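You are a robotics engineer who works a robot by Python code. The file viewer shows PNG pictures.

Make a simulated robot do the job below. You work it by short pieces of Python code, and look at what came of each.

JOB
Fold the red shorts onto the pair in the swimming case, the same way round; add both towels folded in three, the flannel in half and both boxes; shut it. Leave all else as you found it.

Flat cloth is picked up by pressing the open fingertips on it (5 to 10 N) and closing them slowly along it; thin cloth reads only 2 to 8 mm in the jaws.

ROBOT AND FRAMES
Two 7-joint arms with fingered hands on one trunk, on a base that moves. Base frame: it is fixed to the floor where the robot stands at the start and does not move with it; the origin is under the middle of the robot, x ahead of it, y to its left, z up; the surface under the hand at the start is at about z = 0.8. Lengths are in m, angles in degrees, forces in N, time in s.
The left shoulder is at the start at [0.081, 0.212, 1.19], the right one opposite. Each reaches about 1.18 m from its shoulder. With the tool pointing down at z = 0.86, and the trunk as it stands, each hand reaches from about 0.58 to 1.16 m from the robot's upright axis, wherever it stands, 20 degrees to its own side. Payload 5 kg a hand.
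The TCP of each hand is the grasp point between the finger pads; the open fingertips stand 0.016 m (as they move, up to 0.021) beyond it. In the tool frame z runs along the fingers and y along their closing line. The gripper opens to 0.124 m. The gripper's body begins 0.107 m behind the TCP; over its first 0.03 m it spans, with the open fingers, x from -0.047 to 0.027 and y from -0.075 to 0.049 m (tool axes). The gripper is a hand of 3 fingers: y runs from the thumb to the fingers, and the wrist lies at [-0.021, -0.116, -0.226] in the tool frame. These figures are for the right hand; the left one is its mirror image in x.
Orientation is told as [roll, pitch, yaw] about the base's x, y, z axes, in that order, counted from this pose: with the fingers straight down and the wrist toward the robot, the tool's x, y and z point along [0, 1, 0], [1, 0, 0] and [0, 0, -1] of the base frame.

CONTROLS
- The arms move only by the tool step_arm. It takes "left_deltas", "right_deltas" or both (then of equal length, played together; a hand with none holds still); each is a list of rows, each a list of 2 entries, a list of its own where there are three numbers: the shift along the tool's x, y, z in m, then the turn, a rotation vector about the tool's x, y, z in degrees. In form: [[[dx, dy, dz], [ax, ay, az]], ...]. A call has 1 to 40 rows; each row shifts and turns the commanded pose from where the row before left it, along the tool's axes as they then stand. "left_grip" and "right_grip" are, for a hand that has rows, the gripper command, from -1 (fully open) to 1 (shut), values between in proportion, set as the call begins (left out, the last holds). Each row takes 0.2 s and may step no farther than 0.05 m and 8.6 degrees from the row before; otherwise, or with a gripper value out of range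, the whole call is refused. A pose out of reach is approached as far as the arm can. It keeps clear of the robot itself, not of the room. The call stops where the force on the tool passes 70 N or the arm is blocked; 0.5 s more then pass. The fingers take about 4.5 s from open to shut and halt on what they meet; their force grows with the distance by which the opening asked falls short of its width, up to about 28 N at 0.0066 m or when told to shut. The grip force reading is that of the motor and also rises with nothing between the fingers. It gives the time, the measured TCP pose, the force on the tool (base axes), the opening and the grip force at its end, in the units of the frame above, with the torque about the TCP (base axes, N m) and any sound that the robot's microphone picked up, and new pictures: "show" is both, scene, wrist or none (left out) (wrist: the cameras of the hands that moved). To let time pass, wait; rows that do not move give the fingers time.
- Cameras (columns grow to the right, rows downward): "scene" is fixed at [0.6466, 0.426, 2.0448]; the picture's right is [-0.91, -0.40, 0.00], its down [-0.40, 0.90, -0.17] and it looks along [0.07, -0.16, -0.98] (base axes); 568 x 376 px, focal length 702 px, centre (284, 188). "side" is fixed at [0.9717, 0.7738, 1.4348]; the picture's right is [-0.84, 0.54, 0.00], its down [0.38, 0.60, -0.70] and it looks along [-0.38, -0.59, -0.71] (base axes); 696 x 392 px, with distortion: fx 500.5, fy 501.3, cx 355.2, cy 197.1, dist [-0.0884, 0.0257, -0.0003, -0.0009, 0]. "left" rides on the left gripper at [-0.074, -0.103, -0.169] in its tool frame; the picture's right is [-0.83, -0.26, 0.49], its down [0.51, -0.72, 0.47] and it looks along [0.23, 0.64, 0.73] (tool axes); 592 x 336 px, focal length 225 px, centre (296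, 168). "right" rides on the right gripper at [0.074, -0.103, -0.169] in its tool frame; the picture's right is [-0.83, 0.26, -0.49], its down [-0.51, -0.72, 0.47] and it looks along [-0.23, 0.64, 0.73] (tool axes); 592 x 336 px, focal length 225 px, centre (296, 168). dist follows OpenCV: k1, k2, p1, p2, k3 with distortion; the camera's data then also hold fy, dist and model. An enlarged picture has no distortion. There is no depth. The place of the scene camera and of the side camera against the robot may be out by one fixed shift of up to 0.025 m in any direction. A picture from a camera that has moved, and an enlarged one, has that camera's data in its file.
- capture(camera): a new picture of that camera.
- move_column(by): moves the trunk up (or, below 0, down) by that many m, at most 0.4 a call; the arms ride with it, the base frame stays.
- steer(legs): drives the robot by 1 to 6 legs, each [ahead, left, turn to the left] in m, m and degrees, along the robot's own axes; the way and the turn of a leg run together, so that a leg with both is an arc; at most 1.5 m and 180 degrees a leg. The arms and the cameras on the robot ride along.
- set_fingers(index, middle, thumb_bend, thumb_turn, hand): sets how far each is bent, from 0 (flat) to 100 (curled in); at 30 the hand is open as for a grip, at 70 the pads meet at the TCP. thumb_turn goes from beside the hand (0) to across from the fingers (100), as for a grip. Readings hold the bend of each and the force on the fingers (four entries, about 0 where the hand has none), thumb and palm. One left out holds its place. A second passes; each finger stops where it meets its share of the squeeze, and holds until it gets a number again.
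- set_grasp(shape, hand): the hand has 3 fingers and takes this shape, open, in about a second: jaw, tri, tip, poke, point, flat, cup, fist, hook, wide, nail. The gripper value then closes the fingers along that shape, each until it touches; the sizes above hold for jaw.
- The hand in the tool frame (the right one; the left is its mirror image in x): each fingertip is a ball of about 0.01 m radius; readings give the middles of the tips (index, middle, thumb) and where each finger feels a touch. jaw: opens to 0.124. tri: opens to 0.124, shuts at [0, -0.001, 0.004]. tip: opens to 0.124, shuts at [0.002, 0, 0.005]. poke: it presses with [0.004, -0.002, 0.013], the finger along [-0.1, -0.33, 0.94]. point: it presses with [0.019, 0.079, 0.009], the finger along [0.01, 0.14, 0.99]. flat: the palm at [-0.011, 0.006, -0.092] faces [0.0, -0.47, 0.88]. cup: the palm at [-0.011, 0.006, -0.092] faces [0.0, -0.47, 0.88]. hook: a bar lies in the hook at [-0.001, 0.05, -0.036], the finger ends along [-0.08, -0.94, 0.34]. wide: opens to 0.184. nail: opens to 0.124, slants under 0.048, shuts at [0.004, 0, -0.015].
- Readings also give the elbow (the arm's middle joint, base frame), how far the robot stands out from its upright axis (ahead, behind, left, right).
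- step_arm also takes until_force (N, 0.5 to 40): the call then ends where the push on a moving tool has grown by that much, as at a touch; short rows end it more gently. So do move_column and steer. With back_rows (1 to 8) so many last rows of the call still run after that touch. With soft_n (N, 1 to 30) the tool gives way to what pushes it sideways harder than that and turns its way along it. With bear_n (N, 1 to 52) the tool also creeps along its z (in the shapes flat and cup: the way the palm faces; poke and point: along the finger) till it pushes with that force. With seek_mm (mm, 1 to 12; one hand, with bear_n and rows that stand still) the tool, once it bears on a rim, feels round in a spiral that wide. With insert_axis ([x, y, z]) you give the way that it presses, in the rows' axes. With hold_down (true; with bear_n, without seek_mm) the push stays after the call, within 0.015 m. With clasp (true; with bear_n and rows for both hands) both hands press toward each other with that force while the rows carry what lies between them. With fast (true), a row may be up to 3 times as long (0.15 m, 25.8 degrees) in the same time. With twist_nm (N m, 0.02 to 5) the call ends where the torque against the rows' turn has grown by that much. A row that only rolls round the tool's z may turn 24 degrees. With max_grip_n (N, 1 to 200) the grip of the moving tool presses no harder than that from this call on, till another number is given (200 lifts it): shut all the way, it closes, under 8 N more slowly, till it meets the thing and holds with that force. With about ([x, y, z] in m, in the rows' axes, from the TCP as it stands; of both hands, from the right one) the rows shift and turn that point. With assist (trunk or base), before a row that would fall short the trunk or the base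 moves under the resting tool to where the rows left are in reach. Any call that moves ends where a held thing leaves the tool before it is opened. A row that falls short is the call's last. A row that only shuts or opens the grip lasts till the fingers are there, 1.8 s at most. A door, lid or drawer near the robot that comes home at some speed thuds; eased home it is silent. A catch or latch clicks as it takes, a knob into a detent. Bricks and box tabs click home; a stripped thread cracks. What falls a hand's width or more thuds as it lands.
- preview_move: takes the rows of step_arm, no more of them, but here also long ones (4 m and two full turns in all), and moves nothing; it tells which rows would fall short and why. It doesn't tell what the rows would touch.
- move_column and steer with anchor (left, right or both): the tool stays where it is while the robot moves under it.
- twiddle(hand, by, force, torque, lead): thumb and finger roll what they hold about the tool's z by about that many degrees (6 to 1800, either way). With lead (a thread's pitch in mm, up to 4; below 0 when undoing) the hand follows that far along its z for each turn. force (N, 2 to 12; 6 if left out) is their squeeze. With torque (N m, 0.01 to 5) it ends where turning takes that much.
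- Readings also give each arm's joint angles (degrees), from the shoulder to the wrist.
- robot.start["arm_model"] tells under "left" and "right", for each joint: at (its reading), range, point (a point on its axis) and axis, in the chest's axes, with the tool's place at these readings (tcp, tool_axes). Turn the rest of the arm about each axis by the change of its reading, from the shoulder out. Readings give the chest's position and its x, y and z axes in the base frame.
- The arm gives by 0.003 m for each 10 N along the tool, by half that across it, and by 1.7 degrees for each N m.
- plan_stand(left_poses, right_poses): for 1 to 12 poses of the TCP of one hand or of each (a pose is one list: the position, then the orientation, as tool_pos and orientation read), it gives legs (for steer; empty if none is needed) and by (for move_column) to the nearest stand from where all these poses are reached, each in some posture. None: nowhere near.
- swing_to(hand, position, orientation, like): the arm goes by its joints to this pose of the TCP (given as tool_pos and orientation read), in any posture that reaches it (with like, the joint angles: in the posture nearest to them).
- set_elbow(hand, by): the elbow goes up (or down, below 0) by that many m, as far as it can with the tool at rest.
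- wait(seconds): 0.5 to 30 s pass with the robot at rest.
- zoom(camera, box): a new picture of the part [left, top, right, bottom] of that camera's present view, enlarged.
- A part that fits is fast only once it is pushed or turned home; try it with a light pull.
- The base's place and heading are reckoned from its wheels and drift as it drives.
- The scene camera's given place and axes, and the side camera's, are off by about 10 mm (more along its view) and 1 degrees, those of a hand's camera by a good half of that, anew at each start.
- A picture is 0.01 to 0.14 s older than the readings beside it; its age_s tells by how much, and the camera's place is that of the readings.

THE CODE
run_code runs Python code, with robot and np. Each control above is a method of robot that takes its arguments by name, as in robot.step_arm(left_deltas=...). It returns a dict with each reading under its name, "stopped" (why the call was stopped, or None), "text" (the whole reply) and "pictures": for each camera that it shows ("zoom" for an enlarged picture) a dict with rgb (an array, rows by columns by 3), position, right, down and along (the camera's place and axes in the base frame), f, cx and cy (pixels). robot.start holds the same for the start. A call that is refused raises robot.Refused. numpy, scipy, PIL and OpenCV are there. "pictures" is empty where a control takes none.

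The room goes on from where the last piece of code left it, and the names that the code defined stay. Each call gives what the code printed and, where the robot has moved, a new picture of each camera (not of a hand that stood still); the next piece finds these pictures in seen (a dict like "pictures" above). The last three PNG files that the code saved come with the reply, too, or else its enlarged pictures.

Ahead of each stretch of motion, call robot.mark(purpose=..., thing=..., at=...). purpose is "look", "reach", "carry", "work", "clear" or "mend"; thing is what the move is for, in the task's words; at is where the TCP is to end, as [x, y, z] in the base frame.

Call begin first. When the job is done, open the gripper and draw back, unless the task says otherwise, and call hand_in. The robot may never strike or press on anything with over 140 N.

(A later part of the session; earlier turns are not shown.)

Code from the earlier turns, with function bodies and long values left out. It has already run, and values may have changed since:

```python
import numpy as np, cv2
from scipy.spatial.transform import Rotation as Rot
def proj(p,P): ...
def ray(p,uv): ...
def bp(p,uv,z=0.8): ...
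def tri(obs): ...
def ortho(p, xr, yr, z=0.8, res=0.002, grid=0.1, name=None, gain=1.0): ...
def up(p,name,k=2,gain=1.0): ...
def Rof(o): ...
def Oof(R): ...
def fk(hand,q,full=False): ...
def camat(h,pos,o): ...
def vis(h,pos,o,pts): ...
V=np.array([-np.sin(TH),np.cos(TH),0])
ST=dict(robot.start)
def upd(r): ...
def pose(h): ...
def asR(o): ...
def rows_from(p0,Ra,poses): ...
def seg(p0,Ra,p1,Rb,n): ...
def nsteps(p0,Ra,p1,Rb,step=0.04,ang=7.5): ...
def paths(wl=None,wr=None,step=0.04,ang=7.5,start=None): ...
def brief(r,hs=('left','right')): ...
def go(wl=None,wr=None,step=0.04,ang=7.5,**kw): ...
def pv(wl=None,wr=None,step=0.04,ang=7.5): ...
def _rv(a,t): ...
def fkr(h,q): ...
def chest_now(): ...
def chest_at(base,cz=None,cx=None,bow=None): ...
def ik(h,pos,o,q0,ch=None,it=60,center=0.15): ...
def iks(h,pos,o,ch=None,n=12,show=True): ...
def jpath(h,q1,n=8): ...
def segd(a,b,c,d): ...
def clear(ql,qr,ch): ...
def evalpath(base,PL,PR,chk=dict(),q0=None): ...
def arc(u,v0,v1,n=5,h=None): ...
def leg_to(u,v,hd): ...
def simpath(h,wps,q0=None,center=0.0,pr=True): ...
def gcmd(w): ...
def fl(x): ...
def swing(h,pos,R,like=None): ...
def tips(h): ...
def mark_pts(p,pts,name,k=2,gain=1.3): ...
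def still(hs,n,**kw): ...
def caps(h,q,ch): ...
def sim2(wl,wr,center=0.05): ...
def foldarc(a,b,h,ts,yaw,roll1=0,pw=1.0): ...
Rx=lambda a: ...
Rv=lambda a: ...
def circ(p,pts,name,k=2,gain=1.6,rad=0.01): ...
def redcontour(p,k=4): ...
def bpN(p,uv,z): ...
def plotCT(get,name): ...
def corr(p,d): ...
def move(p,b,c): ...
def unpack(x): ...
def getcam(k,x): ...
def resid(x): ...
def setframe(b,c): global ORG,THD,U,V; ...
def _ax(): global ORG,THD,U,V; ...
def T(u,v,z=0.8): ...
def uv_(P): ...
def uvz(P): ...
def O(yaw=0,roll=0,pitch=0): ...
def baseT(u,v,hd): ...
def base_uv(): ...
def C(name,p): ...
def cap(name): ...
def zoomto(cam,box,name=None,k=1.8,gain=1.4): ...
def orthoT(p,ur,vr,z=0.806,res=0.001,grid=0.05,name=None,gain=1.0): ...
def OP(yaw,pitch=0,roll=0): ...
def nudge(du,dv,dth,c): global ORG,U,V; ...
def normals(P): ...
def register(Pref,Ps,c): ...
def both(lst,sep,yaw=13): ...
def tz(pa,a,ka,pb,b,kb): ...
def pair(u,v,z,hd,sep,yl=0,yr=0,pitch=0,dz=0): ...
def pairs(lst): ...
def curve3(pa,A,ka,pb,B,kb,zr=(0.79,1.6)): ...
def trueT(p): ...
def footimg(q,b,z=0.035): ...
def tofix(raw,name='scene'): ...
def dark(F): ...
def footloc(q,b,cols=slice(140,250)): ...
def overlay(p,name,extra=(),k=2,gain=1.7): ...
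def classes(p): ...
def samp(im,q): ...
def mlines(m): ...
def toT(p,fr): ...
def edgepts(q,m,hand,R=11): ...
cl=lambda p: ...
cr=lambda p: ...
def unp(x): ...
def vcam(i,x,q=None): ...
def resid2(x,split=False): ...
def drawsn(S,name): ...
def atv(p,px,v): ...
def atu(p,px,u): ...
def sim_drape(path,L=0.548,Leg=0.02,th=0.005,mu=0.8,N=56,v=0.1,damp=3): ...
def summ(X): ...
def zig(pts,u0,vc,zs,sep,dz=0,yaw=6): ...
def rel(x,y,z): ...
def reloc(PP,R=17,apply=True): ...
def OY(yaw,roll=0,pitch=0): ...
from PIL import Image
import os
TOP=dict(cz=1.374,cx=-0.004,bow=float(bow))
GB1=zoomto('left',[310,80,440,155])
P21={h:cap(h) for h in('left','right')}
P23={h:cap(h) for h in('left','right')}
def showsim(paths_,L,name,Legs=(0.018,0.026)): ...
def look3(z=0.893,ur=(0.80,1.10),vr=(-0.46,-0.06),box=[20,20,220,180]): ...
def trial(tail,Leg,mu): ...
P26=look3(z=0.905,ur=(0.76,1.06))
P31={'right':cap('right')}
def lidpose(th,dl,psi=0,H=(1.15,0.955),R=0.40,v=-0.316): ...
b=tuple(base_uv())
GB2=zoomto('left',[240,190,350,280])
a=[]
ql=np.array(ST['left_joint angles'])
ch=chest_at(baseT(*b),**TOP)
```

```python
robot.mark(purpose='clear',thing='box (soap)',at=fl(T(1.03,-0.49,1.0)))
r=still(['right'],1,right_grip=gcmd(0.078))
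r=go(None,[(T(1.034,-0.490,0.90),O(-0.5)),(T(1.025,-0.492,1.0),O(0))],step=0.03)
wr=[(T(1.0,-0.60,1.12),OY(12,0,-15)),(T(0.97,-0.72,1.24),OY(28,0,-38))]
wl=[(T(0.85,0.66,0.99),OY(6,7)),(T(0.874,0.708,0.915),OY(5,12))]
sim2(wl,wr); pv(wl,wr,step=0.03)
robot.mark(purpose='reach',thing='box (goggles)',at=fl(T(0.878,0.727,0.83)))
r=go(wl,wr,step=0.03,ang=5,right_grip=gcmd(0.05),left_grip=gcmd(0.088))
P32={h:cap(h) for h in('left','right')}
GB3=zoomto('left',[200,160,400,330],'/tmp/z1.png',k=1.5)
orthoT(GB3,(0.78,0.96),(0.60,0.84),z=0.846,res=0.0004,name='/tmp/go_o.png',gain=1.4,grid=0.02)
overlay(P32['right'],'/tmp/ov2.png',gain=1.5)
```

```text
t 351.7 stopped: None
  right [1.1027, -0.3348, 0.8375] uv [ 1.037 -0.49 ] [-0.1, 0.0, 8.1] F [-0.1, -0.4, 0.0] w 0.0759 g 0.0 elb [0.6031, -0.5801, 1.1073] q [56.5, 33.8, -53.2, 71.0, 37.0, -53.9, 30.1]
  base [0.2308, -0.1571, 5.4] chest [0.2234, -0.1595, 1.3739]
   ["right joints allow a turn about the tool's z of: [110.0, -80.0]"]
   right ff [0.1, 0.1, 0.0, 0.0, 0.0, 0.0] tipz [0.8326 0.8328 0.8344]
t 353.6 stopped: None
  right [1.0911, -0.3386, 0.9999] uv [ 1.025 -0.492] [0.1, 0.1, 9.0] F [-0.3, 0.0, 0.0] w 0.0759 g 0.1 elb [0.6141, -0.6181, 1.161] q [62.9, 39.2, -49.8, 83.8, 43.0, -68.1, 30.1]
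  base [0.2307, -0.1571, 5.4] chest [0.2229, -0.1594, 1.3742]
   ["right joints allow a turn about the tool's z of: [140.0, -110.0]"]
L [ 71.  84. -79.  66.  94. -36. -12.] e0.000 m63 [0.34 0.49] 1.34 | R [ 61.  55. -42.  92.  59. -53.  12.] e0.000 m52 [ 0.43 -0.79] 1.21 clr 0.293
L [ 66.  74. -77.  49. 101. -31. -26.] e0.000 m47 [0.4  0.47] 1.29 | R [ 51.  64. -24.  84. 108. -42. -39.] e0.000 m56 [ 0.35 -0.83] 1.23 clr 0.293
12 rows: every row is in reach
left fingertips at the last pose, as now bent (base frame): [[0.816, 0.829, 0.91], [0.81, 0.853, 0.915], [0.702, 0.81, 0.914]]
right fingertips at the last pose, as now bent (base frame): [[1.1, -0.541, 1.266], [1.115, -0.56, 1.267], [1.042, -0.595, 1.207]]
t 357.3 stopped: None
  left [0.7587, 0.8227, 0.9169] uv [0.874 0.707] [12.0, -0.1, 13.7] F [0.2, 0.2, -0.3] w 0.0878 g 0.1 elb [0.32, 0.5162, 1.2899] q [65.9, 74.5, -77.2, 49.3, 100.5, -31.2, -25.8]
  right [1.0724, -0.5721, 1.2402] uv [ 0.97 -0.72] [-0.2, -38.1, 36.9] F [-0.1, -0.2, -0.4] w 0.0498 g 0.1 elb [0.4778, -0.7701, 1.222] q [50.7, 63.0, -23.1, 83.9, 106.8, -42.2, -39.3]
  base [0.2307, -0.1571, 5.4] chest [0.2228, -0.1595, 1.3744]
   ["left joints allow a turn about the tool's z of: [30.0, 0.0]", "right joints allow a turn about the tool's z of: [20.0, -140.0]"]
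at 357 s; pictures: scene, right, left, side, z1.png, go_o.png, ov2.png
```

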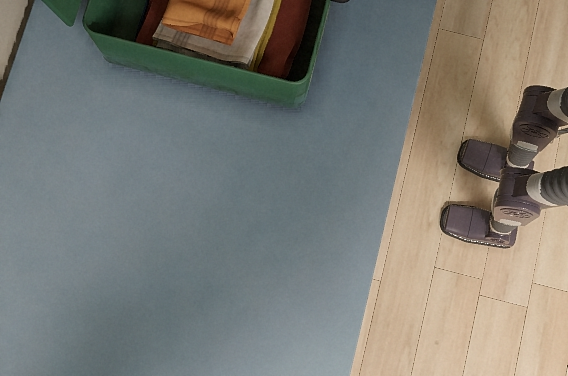

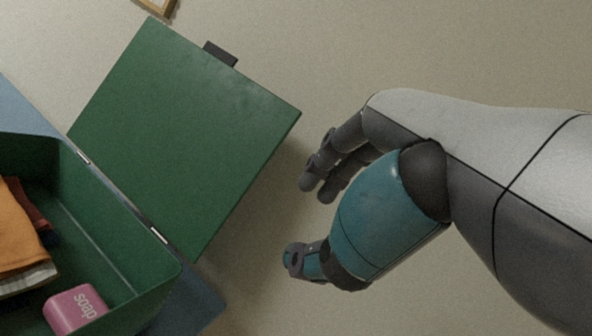

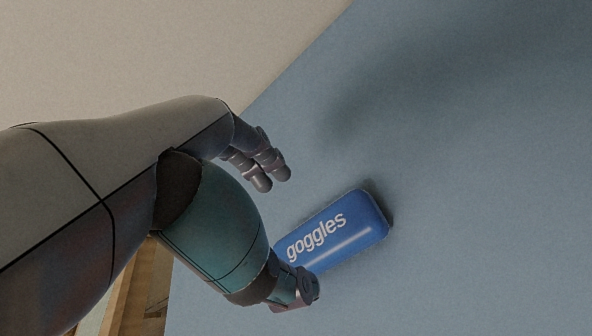

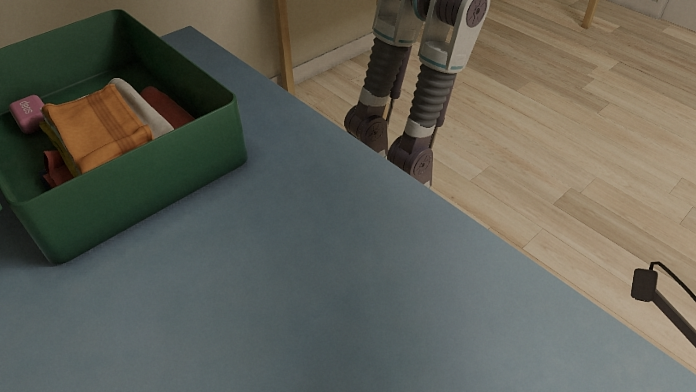

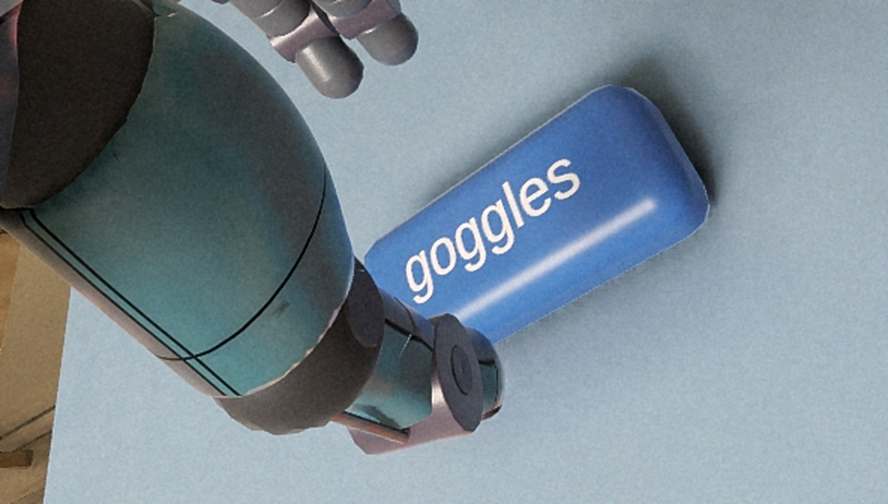

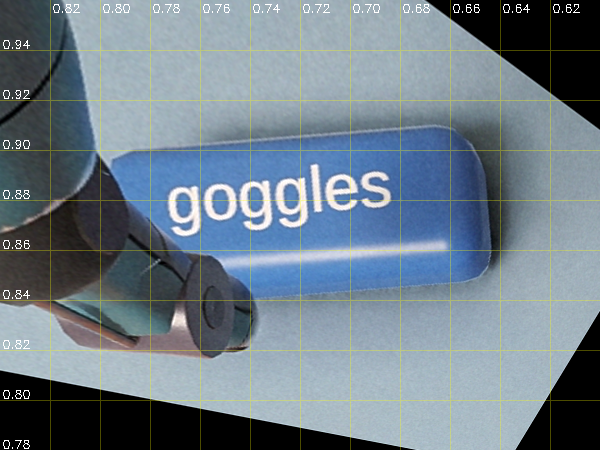

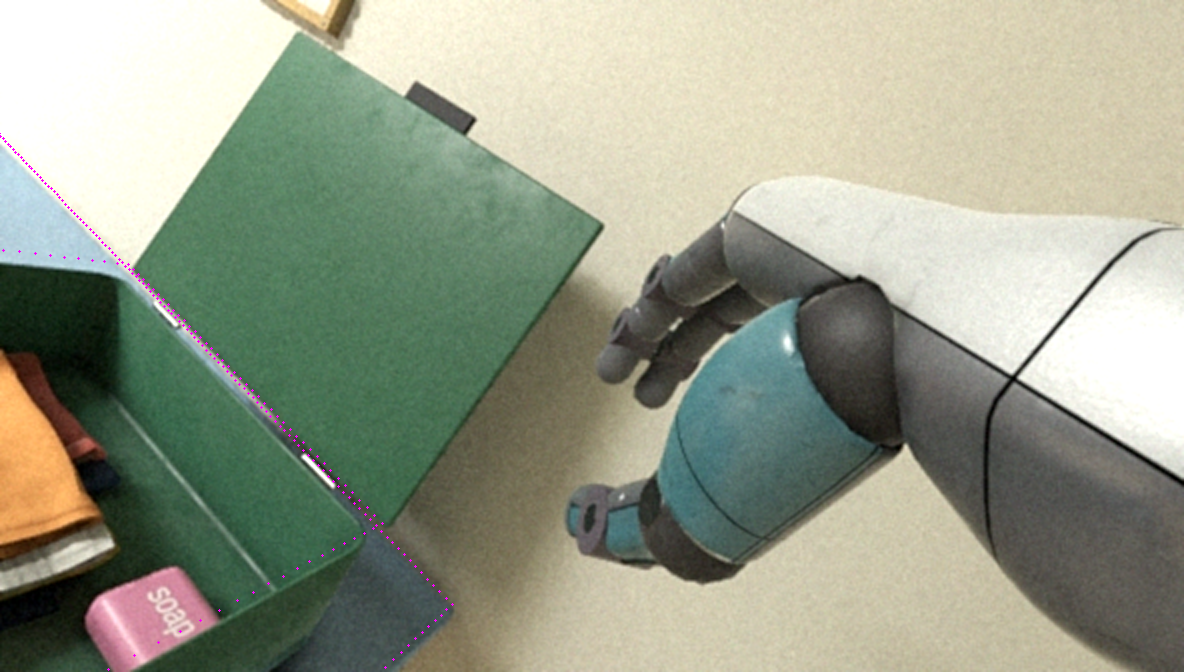

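```python
wl=[(T(0.879,0.722,0.865),OY(4.5,12.5)),(T(0.879,0.725,0.832),OY(4.5,13))]
pv(wl,None,step=0.016)
robot.mark(purpose='reach',thing='box (goggles)',at=fl(wl[-1][0]))
r=go(wl,None,step=0.016,ang=5)
r=still(['left'],1,left_grip=gcmd(0.035),max_grip_n=15)
GB4=zoomto('left',[200,130,440,320],'/tmp/z1.png',k=1.5)
```

```text
7 rows: every row is in reach
left fingertips at the last pose, as now bent (base frame): [[0.814, 0.848, 0.825], [0.808, 0.87, 0.831], [0.707, 0.83, 0.829]]
t 359.2 stopped: None
  left [0.7609, 0.8416, 0.8322] uv [0.879 0.725] [12.7, 0.0, 13.5] F [-0.3, 0.6, 0.3] w 0.0878 g 0.0 elb [0.381, 0.4818, 1.2261] q [60.1, 63.4, -72.5, 30.0, 114.2, -29.8, -45.5]
  base [0.2308, -0.1571, 5.4] chest [0.2228, -0.1594, 1.3747]
   ["left joints allow a turn about the tool's z of: [0.0, 0.0]"]
t 360.9 stopped: None
  left [0.7609, 0.8412, 0.8318] uv [0.879 0.725] [12.8, 0.1, 13.5] F [0.0, 0.6, 0.2] w 0.0531 g 15.0 elb [0.381, 0.4818, 1.2261] q [60.1, 63.4, -72.6, 30.0, 114.1, -29.7, -45.4]
  base [0.2307, -0.1571, 5.4] chest [0.2227, -0.1596, 1.3747]
   ["left joints allow a turn about the tool's z of: [0.0, 0.0]"]
   left ff [8.0, 5.9, 0.0, 0.0, 13.8, 0.0] tipz [0.8247 0.8308 0.8272]
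at 361 s; pictures: scene, left, side, z1.png
```

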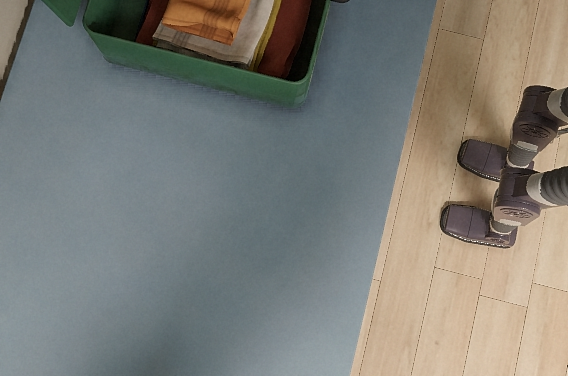

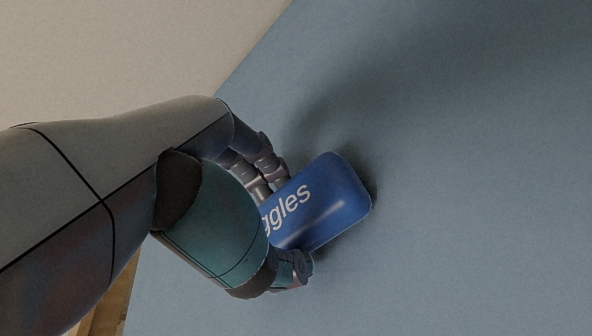

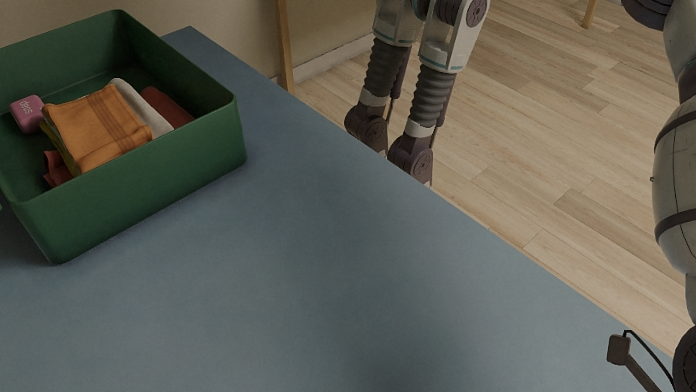

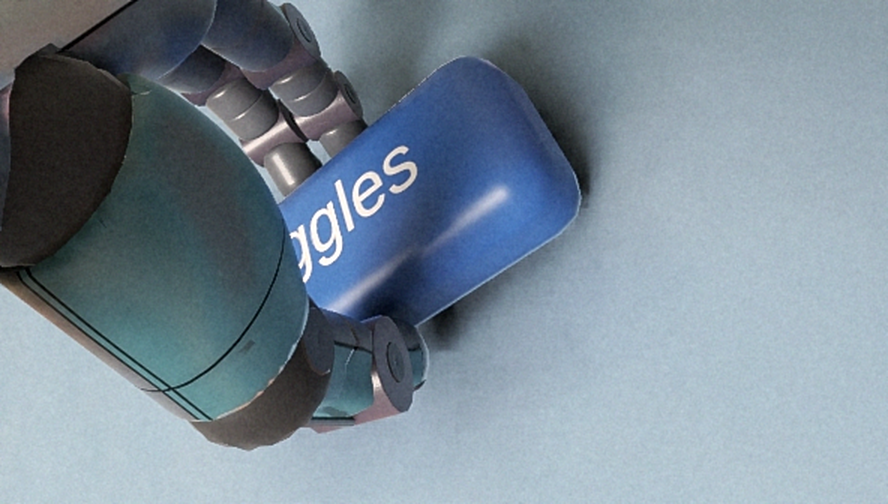

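```python
zz=zoomto('side',[235,30,355,150])
for nm,px,v in [('idx PIP',(412,393),-0.088),('idx DIP',(430,447),-0.089),('idx MCP',(418,250),-0.10),('thumb IP',(605,327),-0.097),('thumb MP',(590,235),-0.10),('thumb base',(570,125),-0.10)]:
    P=atv(zz,np.array(px)/1.5,v); print(nm,P,'y',round(P[0]-0.647,3),'z',round(P[2]-0.831,3))
ln=12.8
wl=[(T(0.876,0.705,0.90),OY(3,ln)),(T(0.87,0.55,0.99),OY(-8,ln)),(T(0.87,0.15,1.03),OY(-42,ln)),(T(0.885,-0.25,1.03),OY(-78,ln)),(T(0.895,-0.44,1.015),OY(-90,ln)),(T(0.897,-0.472,0.975),OY(-90,ln))]
out=simpath('left',wl+[(T(0.897,-0.472,0.838),OY(-90,ln))])
print([round(clear(s['q'],np.array(ST['right_joint angles']),chest_now()),3) for s in out])
print([(uvz(a).tolist(),uvz(b_).tolist(),r_) for a,b_,r_ in caps('left',out[-1]['q'],chest_now())])
pv(wl,None,step=0.045)
```

```text
idx PIP [ 0.696 -0.088  0.877] y 0.049 z 0.046
idx DIP [ 0.691 -0.089  0.848] y 0.044 z 0.017
idx MCP [ 0.677 -0.1    0.928] y 0.03 z 0.097
thumb IP [ 0.594 -0.097  0.856] y -0.053 z 0.025
thumb MP [ 0.595 -0.1    0.9  ] y -0.052 z 0.069
thumb base [ 0.601 -0.1    0.951] y -0.046 z 0.12
   left [ 66.  73. -79.  47. 104. -30. -30.] err 0.000 marg 45 elb [0.4  0.47] 1.28
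   left [ 73.  85. -81.  81.  82. -35.  -8.] err 0.000 marg 62 elb [0.33 0.5 ] 1.34
   left [ 77.  74. -80. 111.  67. -46.   1.] err 0.000 marg 33 elb [0.41 0.47] 1.32
   left [ 83.  36. -83. 101.  71. -52. -12.] err 0.000 marg 43 elb [0.64 0.25] 1.26
   left [ 83.  14. -84.  82.  77. -51. -24.] err 0.000 marg 37 elb [0.69 0.08] 1.25
   left [ 81.  10. -85.  77.  76. -49. -26.] err 0.000 marg 33 elb [0.68 0.05] 1.23
   left [ 73.   7. -88.  67.  74. -41. -33.] err 0.000 marg 30 elb [0.66 0.02] 1.16
[np.float64(0.293), np.float64(0.293), np.float64(0.293), np.float64(0.293), np.float64(0.252), np.float64(0.241), np.float64(0.293)]
[([0.227, 0.028, 1.372], [0.658, 0.021, 1.161], 0.065), ([0.658, 0.021, 1.161], [0.868, -0.356, 1.063], 0.055), ([0.752, -0.149, 1.117], [0.794, -0.224, 1.097], 0.085), ([0.868, -0.356, 1.063], [0.873, -0.452, 0.945], 0.05), ([0.873, -0.452, 0.945], [0.897, -0.472, 0.838], 0.035), ([0.788, -0.368, 0.987], [0.788, -0.368, 0.987], 0.025)]
31 rows: every row is in reach
left fingertips at the last pose, as now bent (base frame): [[0.96, -0.375, 0.966], [0.985, -0.371, 0.971], [0.956, -0.3, 0.969]]
at 361 s; pictures: scene, side, 429_zoom.png
```

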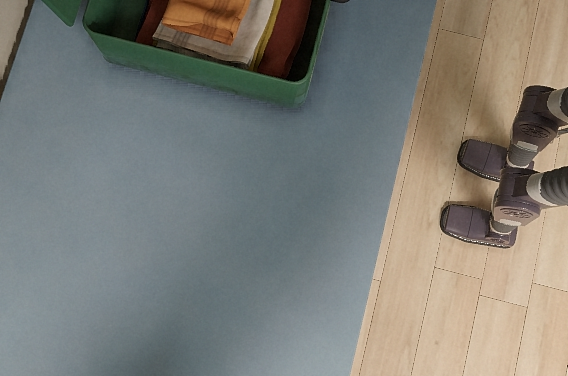

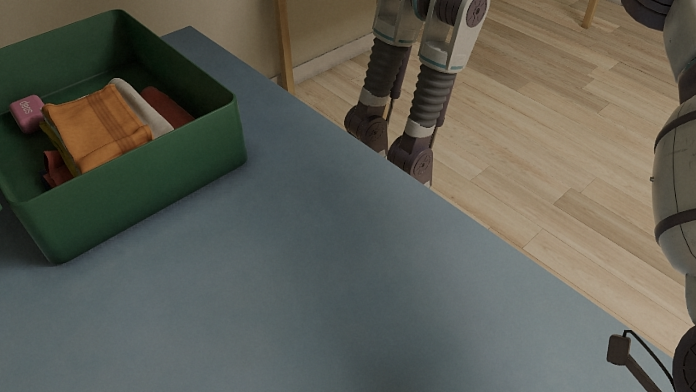

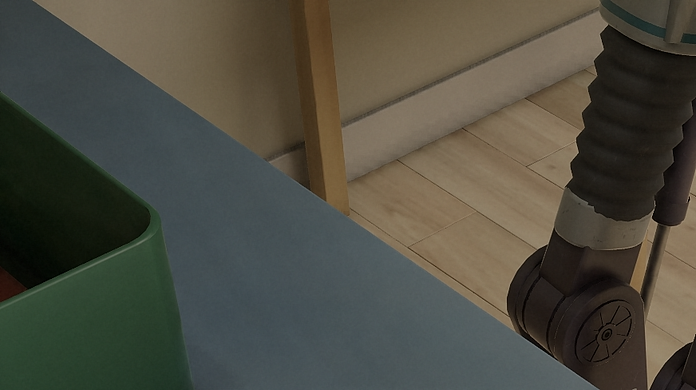

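```python
wl=[(T(0.876,0.705,0.90),OY(3,ln)),(T(0.87,0.55,0.99),OY(-8,ln)),(T(0.87,0.15,1.03),OY(-42,ln)),(T(0.885,-0.25,1.03),OY(-78,ln)),(T(0.895,-0.445,1.015),OY(-90,ln)),(T(0.897,-0.480,0.975),OY(-90,ln))]
robot.mark(purpose='carry',thing='box (goggles)',at=fl(T(0.897,-0.482,0.838)))
r=go(wl,None,step=0.042,ang=5)
P33={h:cap(h) for h in('left','right')}
overlay(P33['left'],'/tmp/ov1.png',gain=1.8)
orthoT(P33['left'],(0.74,1.16),(-0.62,-0.30),z=0.812,res=0.0006,name='/tmp/o1.png',gain=2)
zoomto('side',[0,0,260,200],'/tmp/z2.png',k=1.5)
```

```text
t 368.3 stopped: None
  left [0.9619, -0.3466, 0.9722] uv [ 0.896 -0.48 ] [13.0, 0.0, -81.2] F [0.0, 0.2, -1.0] w 0.0535 g 15.3 elb [0.6728, 0.1331, 1.225] q [80.8, 8.8, -84.8, 75.8, 74.7, -49.0, -25.4]
  base [0.2307, -0.1571, 5.4] chest [0.2227, -0.1592, 1.3743]
   ["left joints allow a turn about the tool's z of: [90.0, -150.0]"]
at 368 s; pictures: scene, left, side, ov1.png, o1.png, z2.png
```

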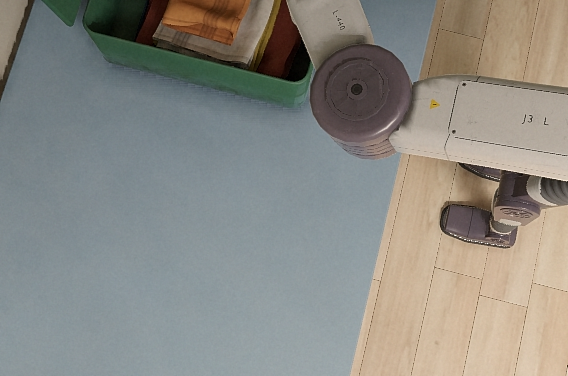

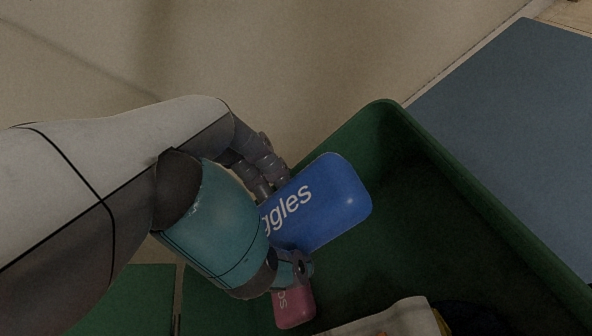

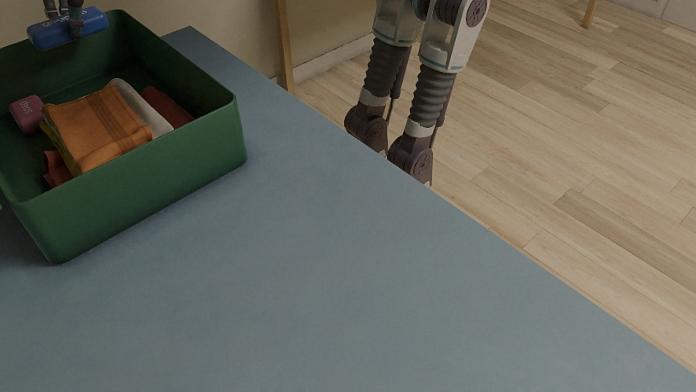

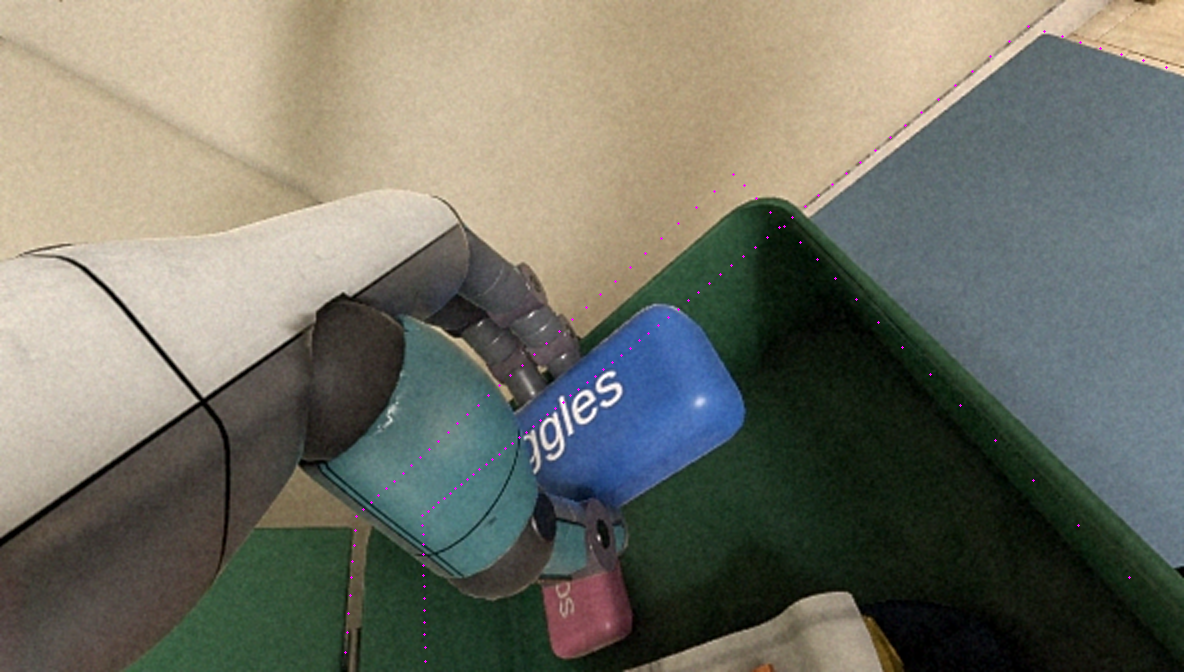

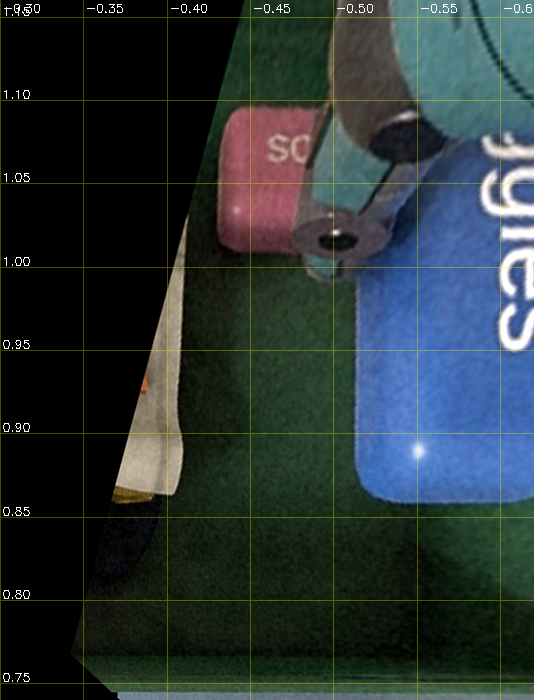

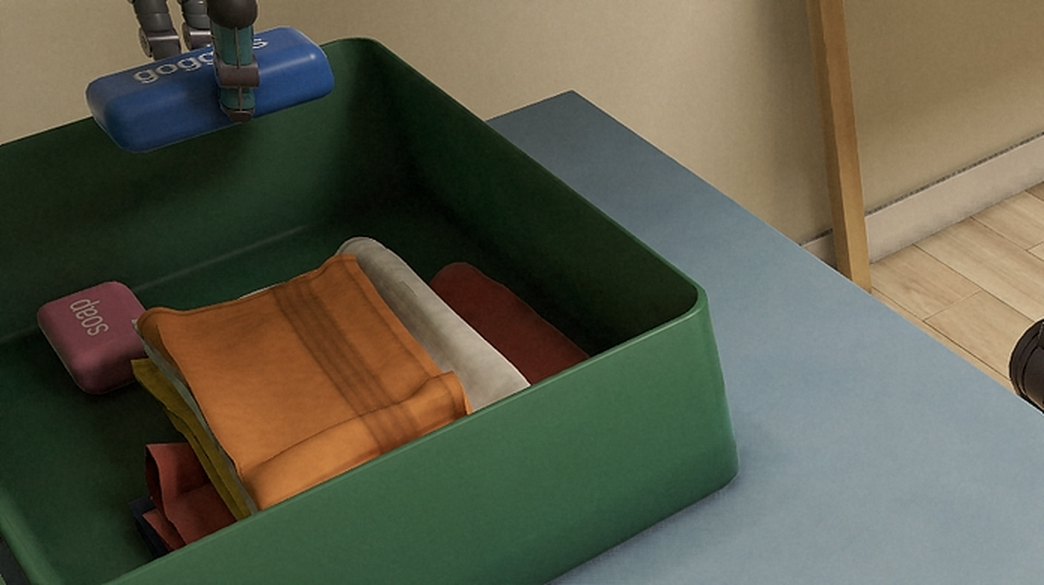

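```python
zl=zoomto('left',[270,85,430,200],'/tmp/z1.png',k=2,gain=2.0)
zr=zoomto('right',[0,150,230,336],'/tmp/z2.png',k=2,gain=1.8)
for px in [(680,256),(600,325),(720,222)]: print(uvz(bp(P33['left'],np.array(px)/2,0.948)))
for px in [(900,310),(1100,510)]: print('front',uvz(bp(P33['left'],np.array(px)/2,0.948)))
for px in [(200,632),(300,574),(345,548)]: print('R',uvz(bp(P32['right'],np.array(px)/2,0.948)))
```

```text
[ 0.816 -0.552  0.948]
[ 0.875 -0.552  0.948]
[ 0.79  -0.551  0.948]
front [ 0.763 -0.461  0.948]
front [ 0.764 -0.39   0.948]
R [ 0.98  -0.57   0.948]
R [ 1.054 -0.567  0.948]
R [ 1.1   -0.566  0.948]
at 368 s; pictures: z1.png, z2.png
```

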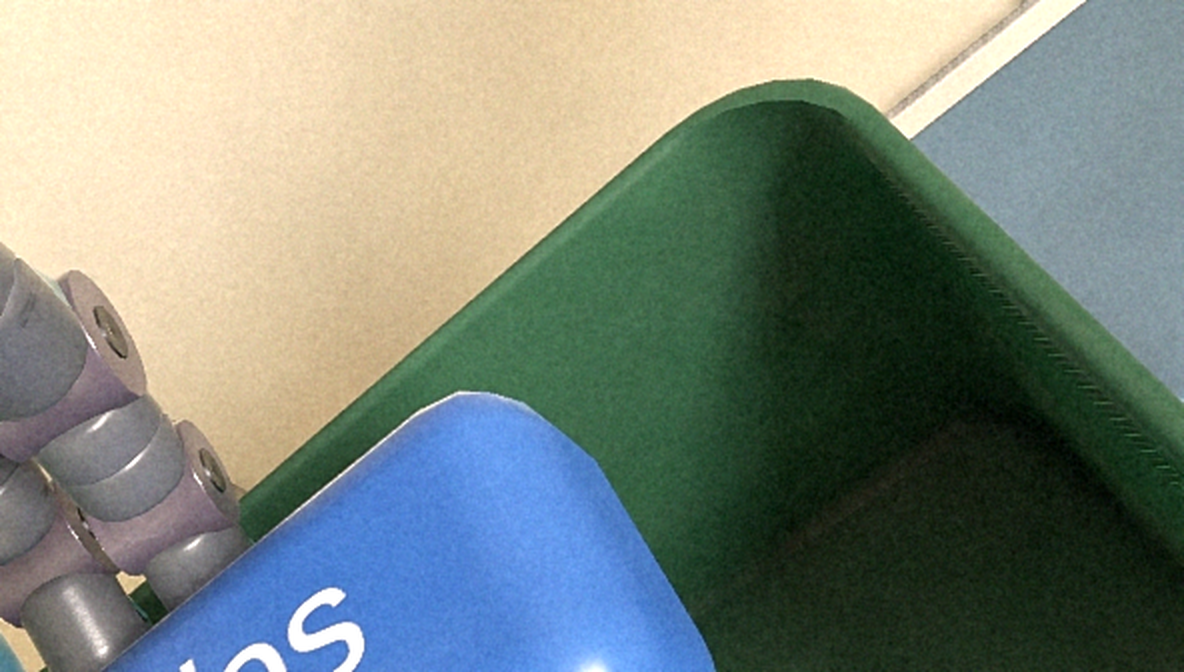

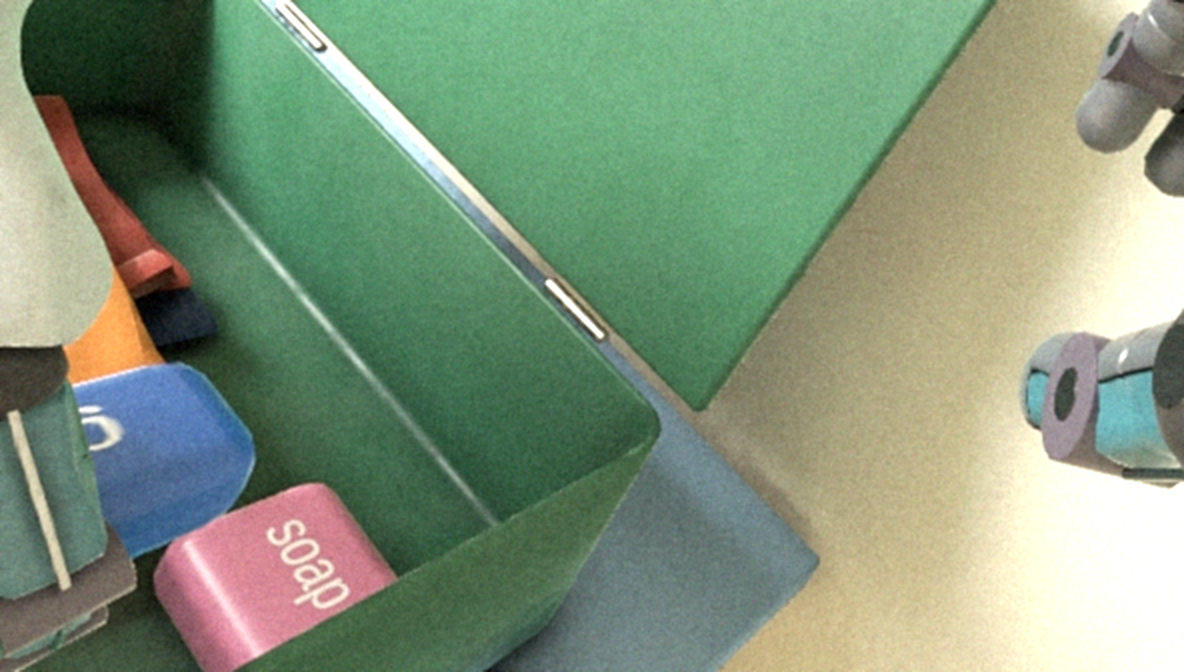

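```python
robot.mark(purpose='carry',thing='box (goggles)',at=fl(T(0.897,-0.470,0.838)))
r=go([(T(0.897,-0.469,0.945),OY(-90,ln)),(T(0.897,-0.470,0.852),OY(-90,ln))],None,step=0.015)
print(r['left_finger forces'])
if r['stopped'] is None and np.linalg.norm(r['left_contact_force'])<4:
    r=go([(T(0.897,-0.470,0.828),OY(-90,ln))],None,step=0.003,until_force=3)
zoomto('side',[0,0,260,200],'/tmp/z2.png',k=1.5)
```

```text
t 370.5 stopped: None
  left [0.9619, -0.3358, 0.8511] uv [ 0.897 -0.469] [12.6, -0.1, -81.3] F [0.3, 0.0, -0.5] w 0.0535 g 15.2 elb [0.652, 0.119, 1.1678] q [73.6, 7.3, -87.7, 68.0, 74.7, -41.6, -32.7]
  base [0.2307, -0.1572, 5.4] chest [0.223, -0.1597, 1.3745]
   ["left joints allow a turn about the tool's z of: [70.0, -160.0]"]
[7.8, 6.6, 0.1, 0.0, 14.4, 0.0]
t 372.9 stopped: stopped in row 8 (left hand): the force on the tool changed by as much as was asked; the commanded pose now lies on the row's line, as far along as the tool got
  left [0.962, -0.3366, 0.8317] uv [ 0.897 -0.47 ] [12.7, 0.3, -81.3] F [0.2, 0.3, 0.9] w 0.0541 g 14.9 elb [0.6492, 0.1109, 1.1581] q [72.3, 6.4, -87.8, 65.9, 74.4, -40.8, -34.1]
  base [0.2308, -0.1571, 5.4] chest [0.2229, -0.1593, 1.3745]
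   ["left joints allow a turn about the tool's z of: [60.0, -160.0]", "stopped in row 8 (left hand): the force on the tool changed by as much as was asked; the commanded pose now lies on the row's line, as far along as the tool got"]
at 373 s; pictures: scene, left, side, z2.png
```

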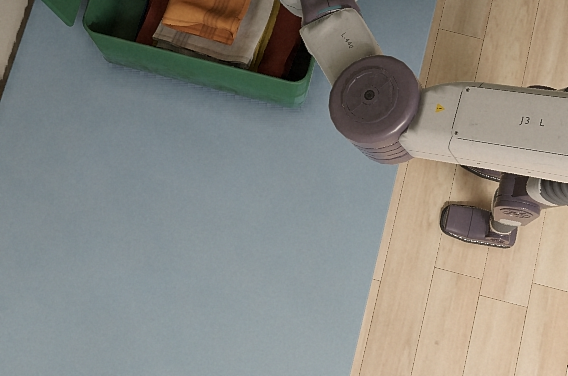

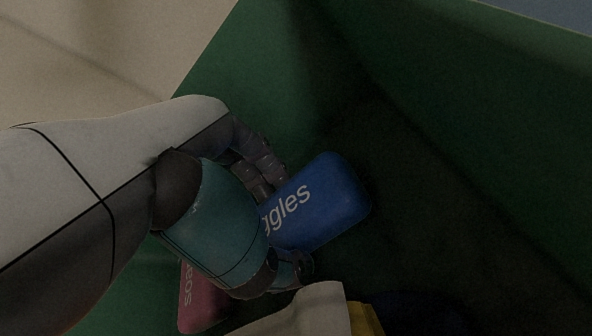

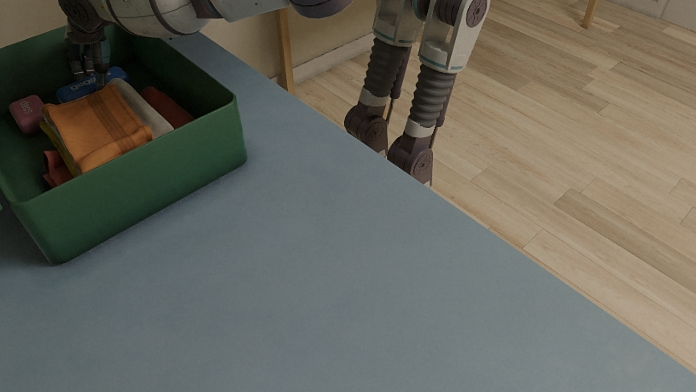

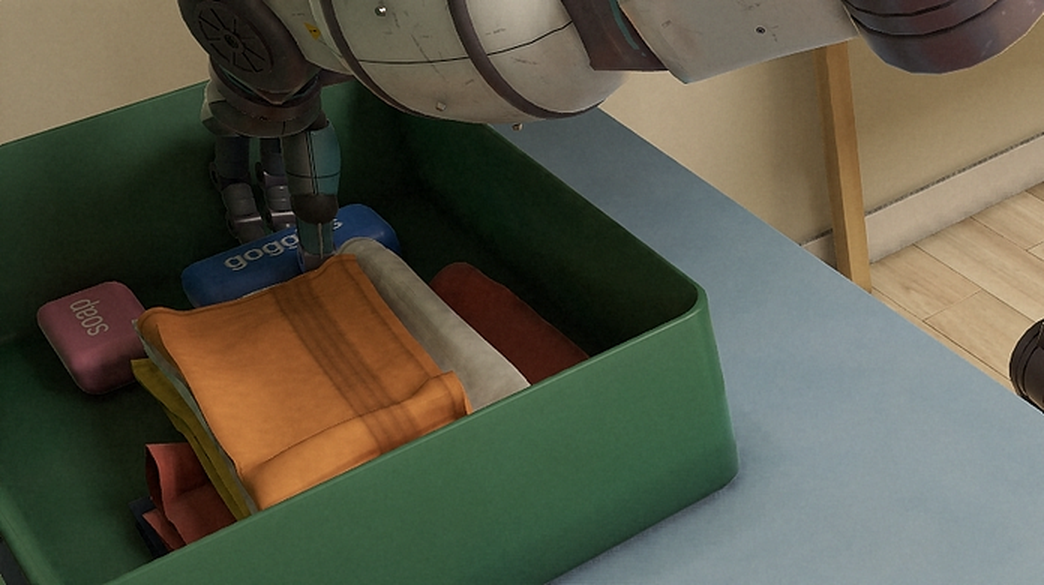

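```python
LD1=zoomto('right',[135,5,315,130],'/tmp/z1.png',k=2,gain=1.3)
LD2=zoomto('right',[55,120,215,275],'/tmp/z2.png',k=2,gain=1.7)
LD3=zoomto('right',[195,32,250,75],'/tmp/z3.png',k=2,gain=1.5)
print(uvz(LD1['position']),uvz(P23['right']['position']),uvz(P26['right']['position']))
```

```text
[ 0.776 -0.739  1.309] [ 0.886 -0.29   1.437] [ 0.741 -0.297  1.339]
at 373 s; pictures: z1.png, z2.png, z3.png
```

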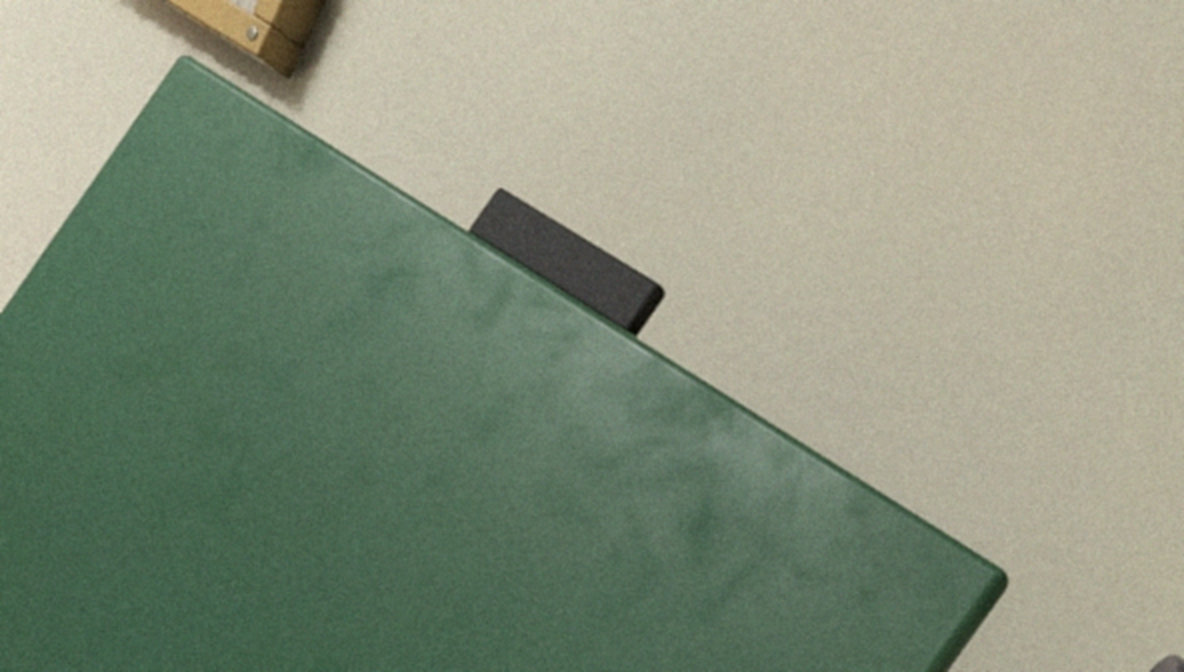

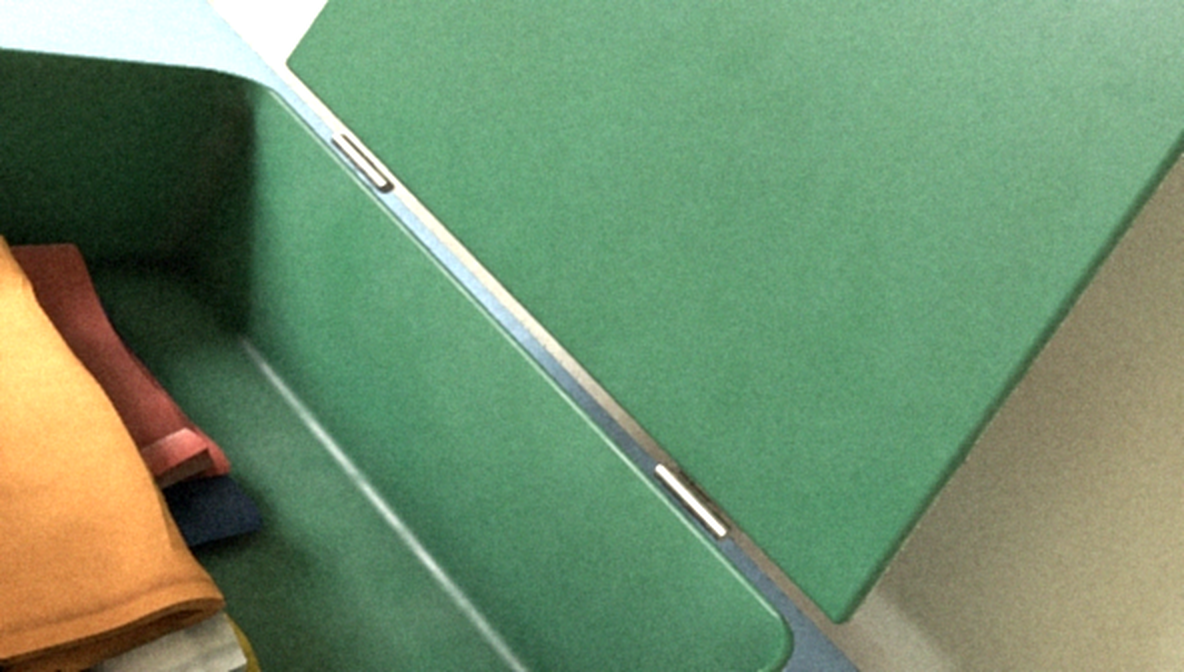

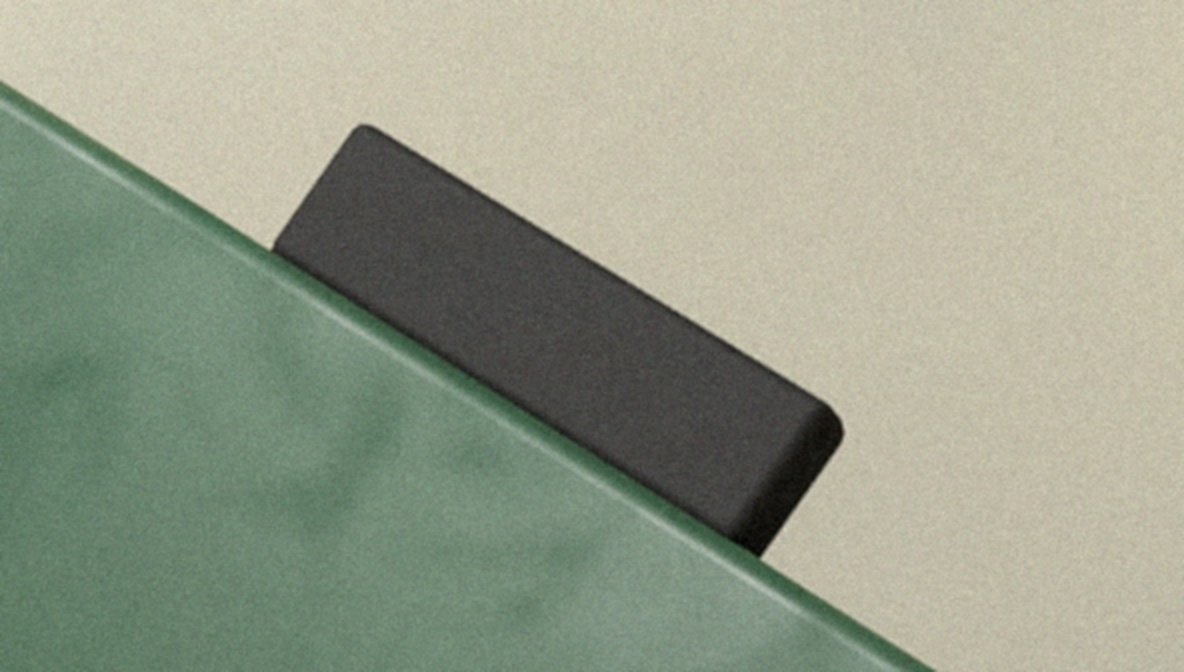

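```python
def crop(p,box,k=8,gain=1.7):
    a=np.clip(p['rgb'].astype(float)*gain,0,255).astype(np.uint8)[box[1]:box[3],box[0]:box[2]]
    return cv2.resize(a,None,fx=k,fy=k,interpolation=cv2.INTER_CUBIC)
Image.fromarray(crop(P23['right'],(310,0,420,90))).save('/tmp/c1.png')
Image.fromarray(crop(P26['right'],(190,40,570,180),k=3)).save('/tmp/c2.png')
Image.fromarray(crop(P31['right'],(40,0,380,190),k=3)).save('/tmp/c3.png')
```

```text
at 373 s; pictures: c1.png, c2.png, c3.png
```

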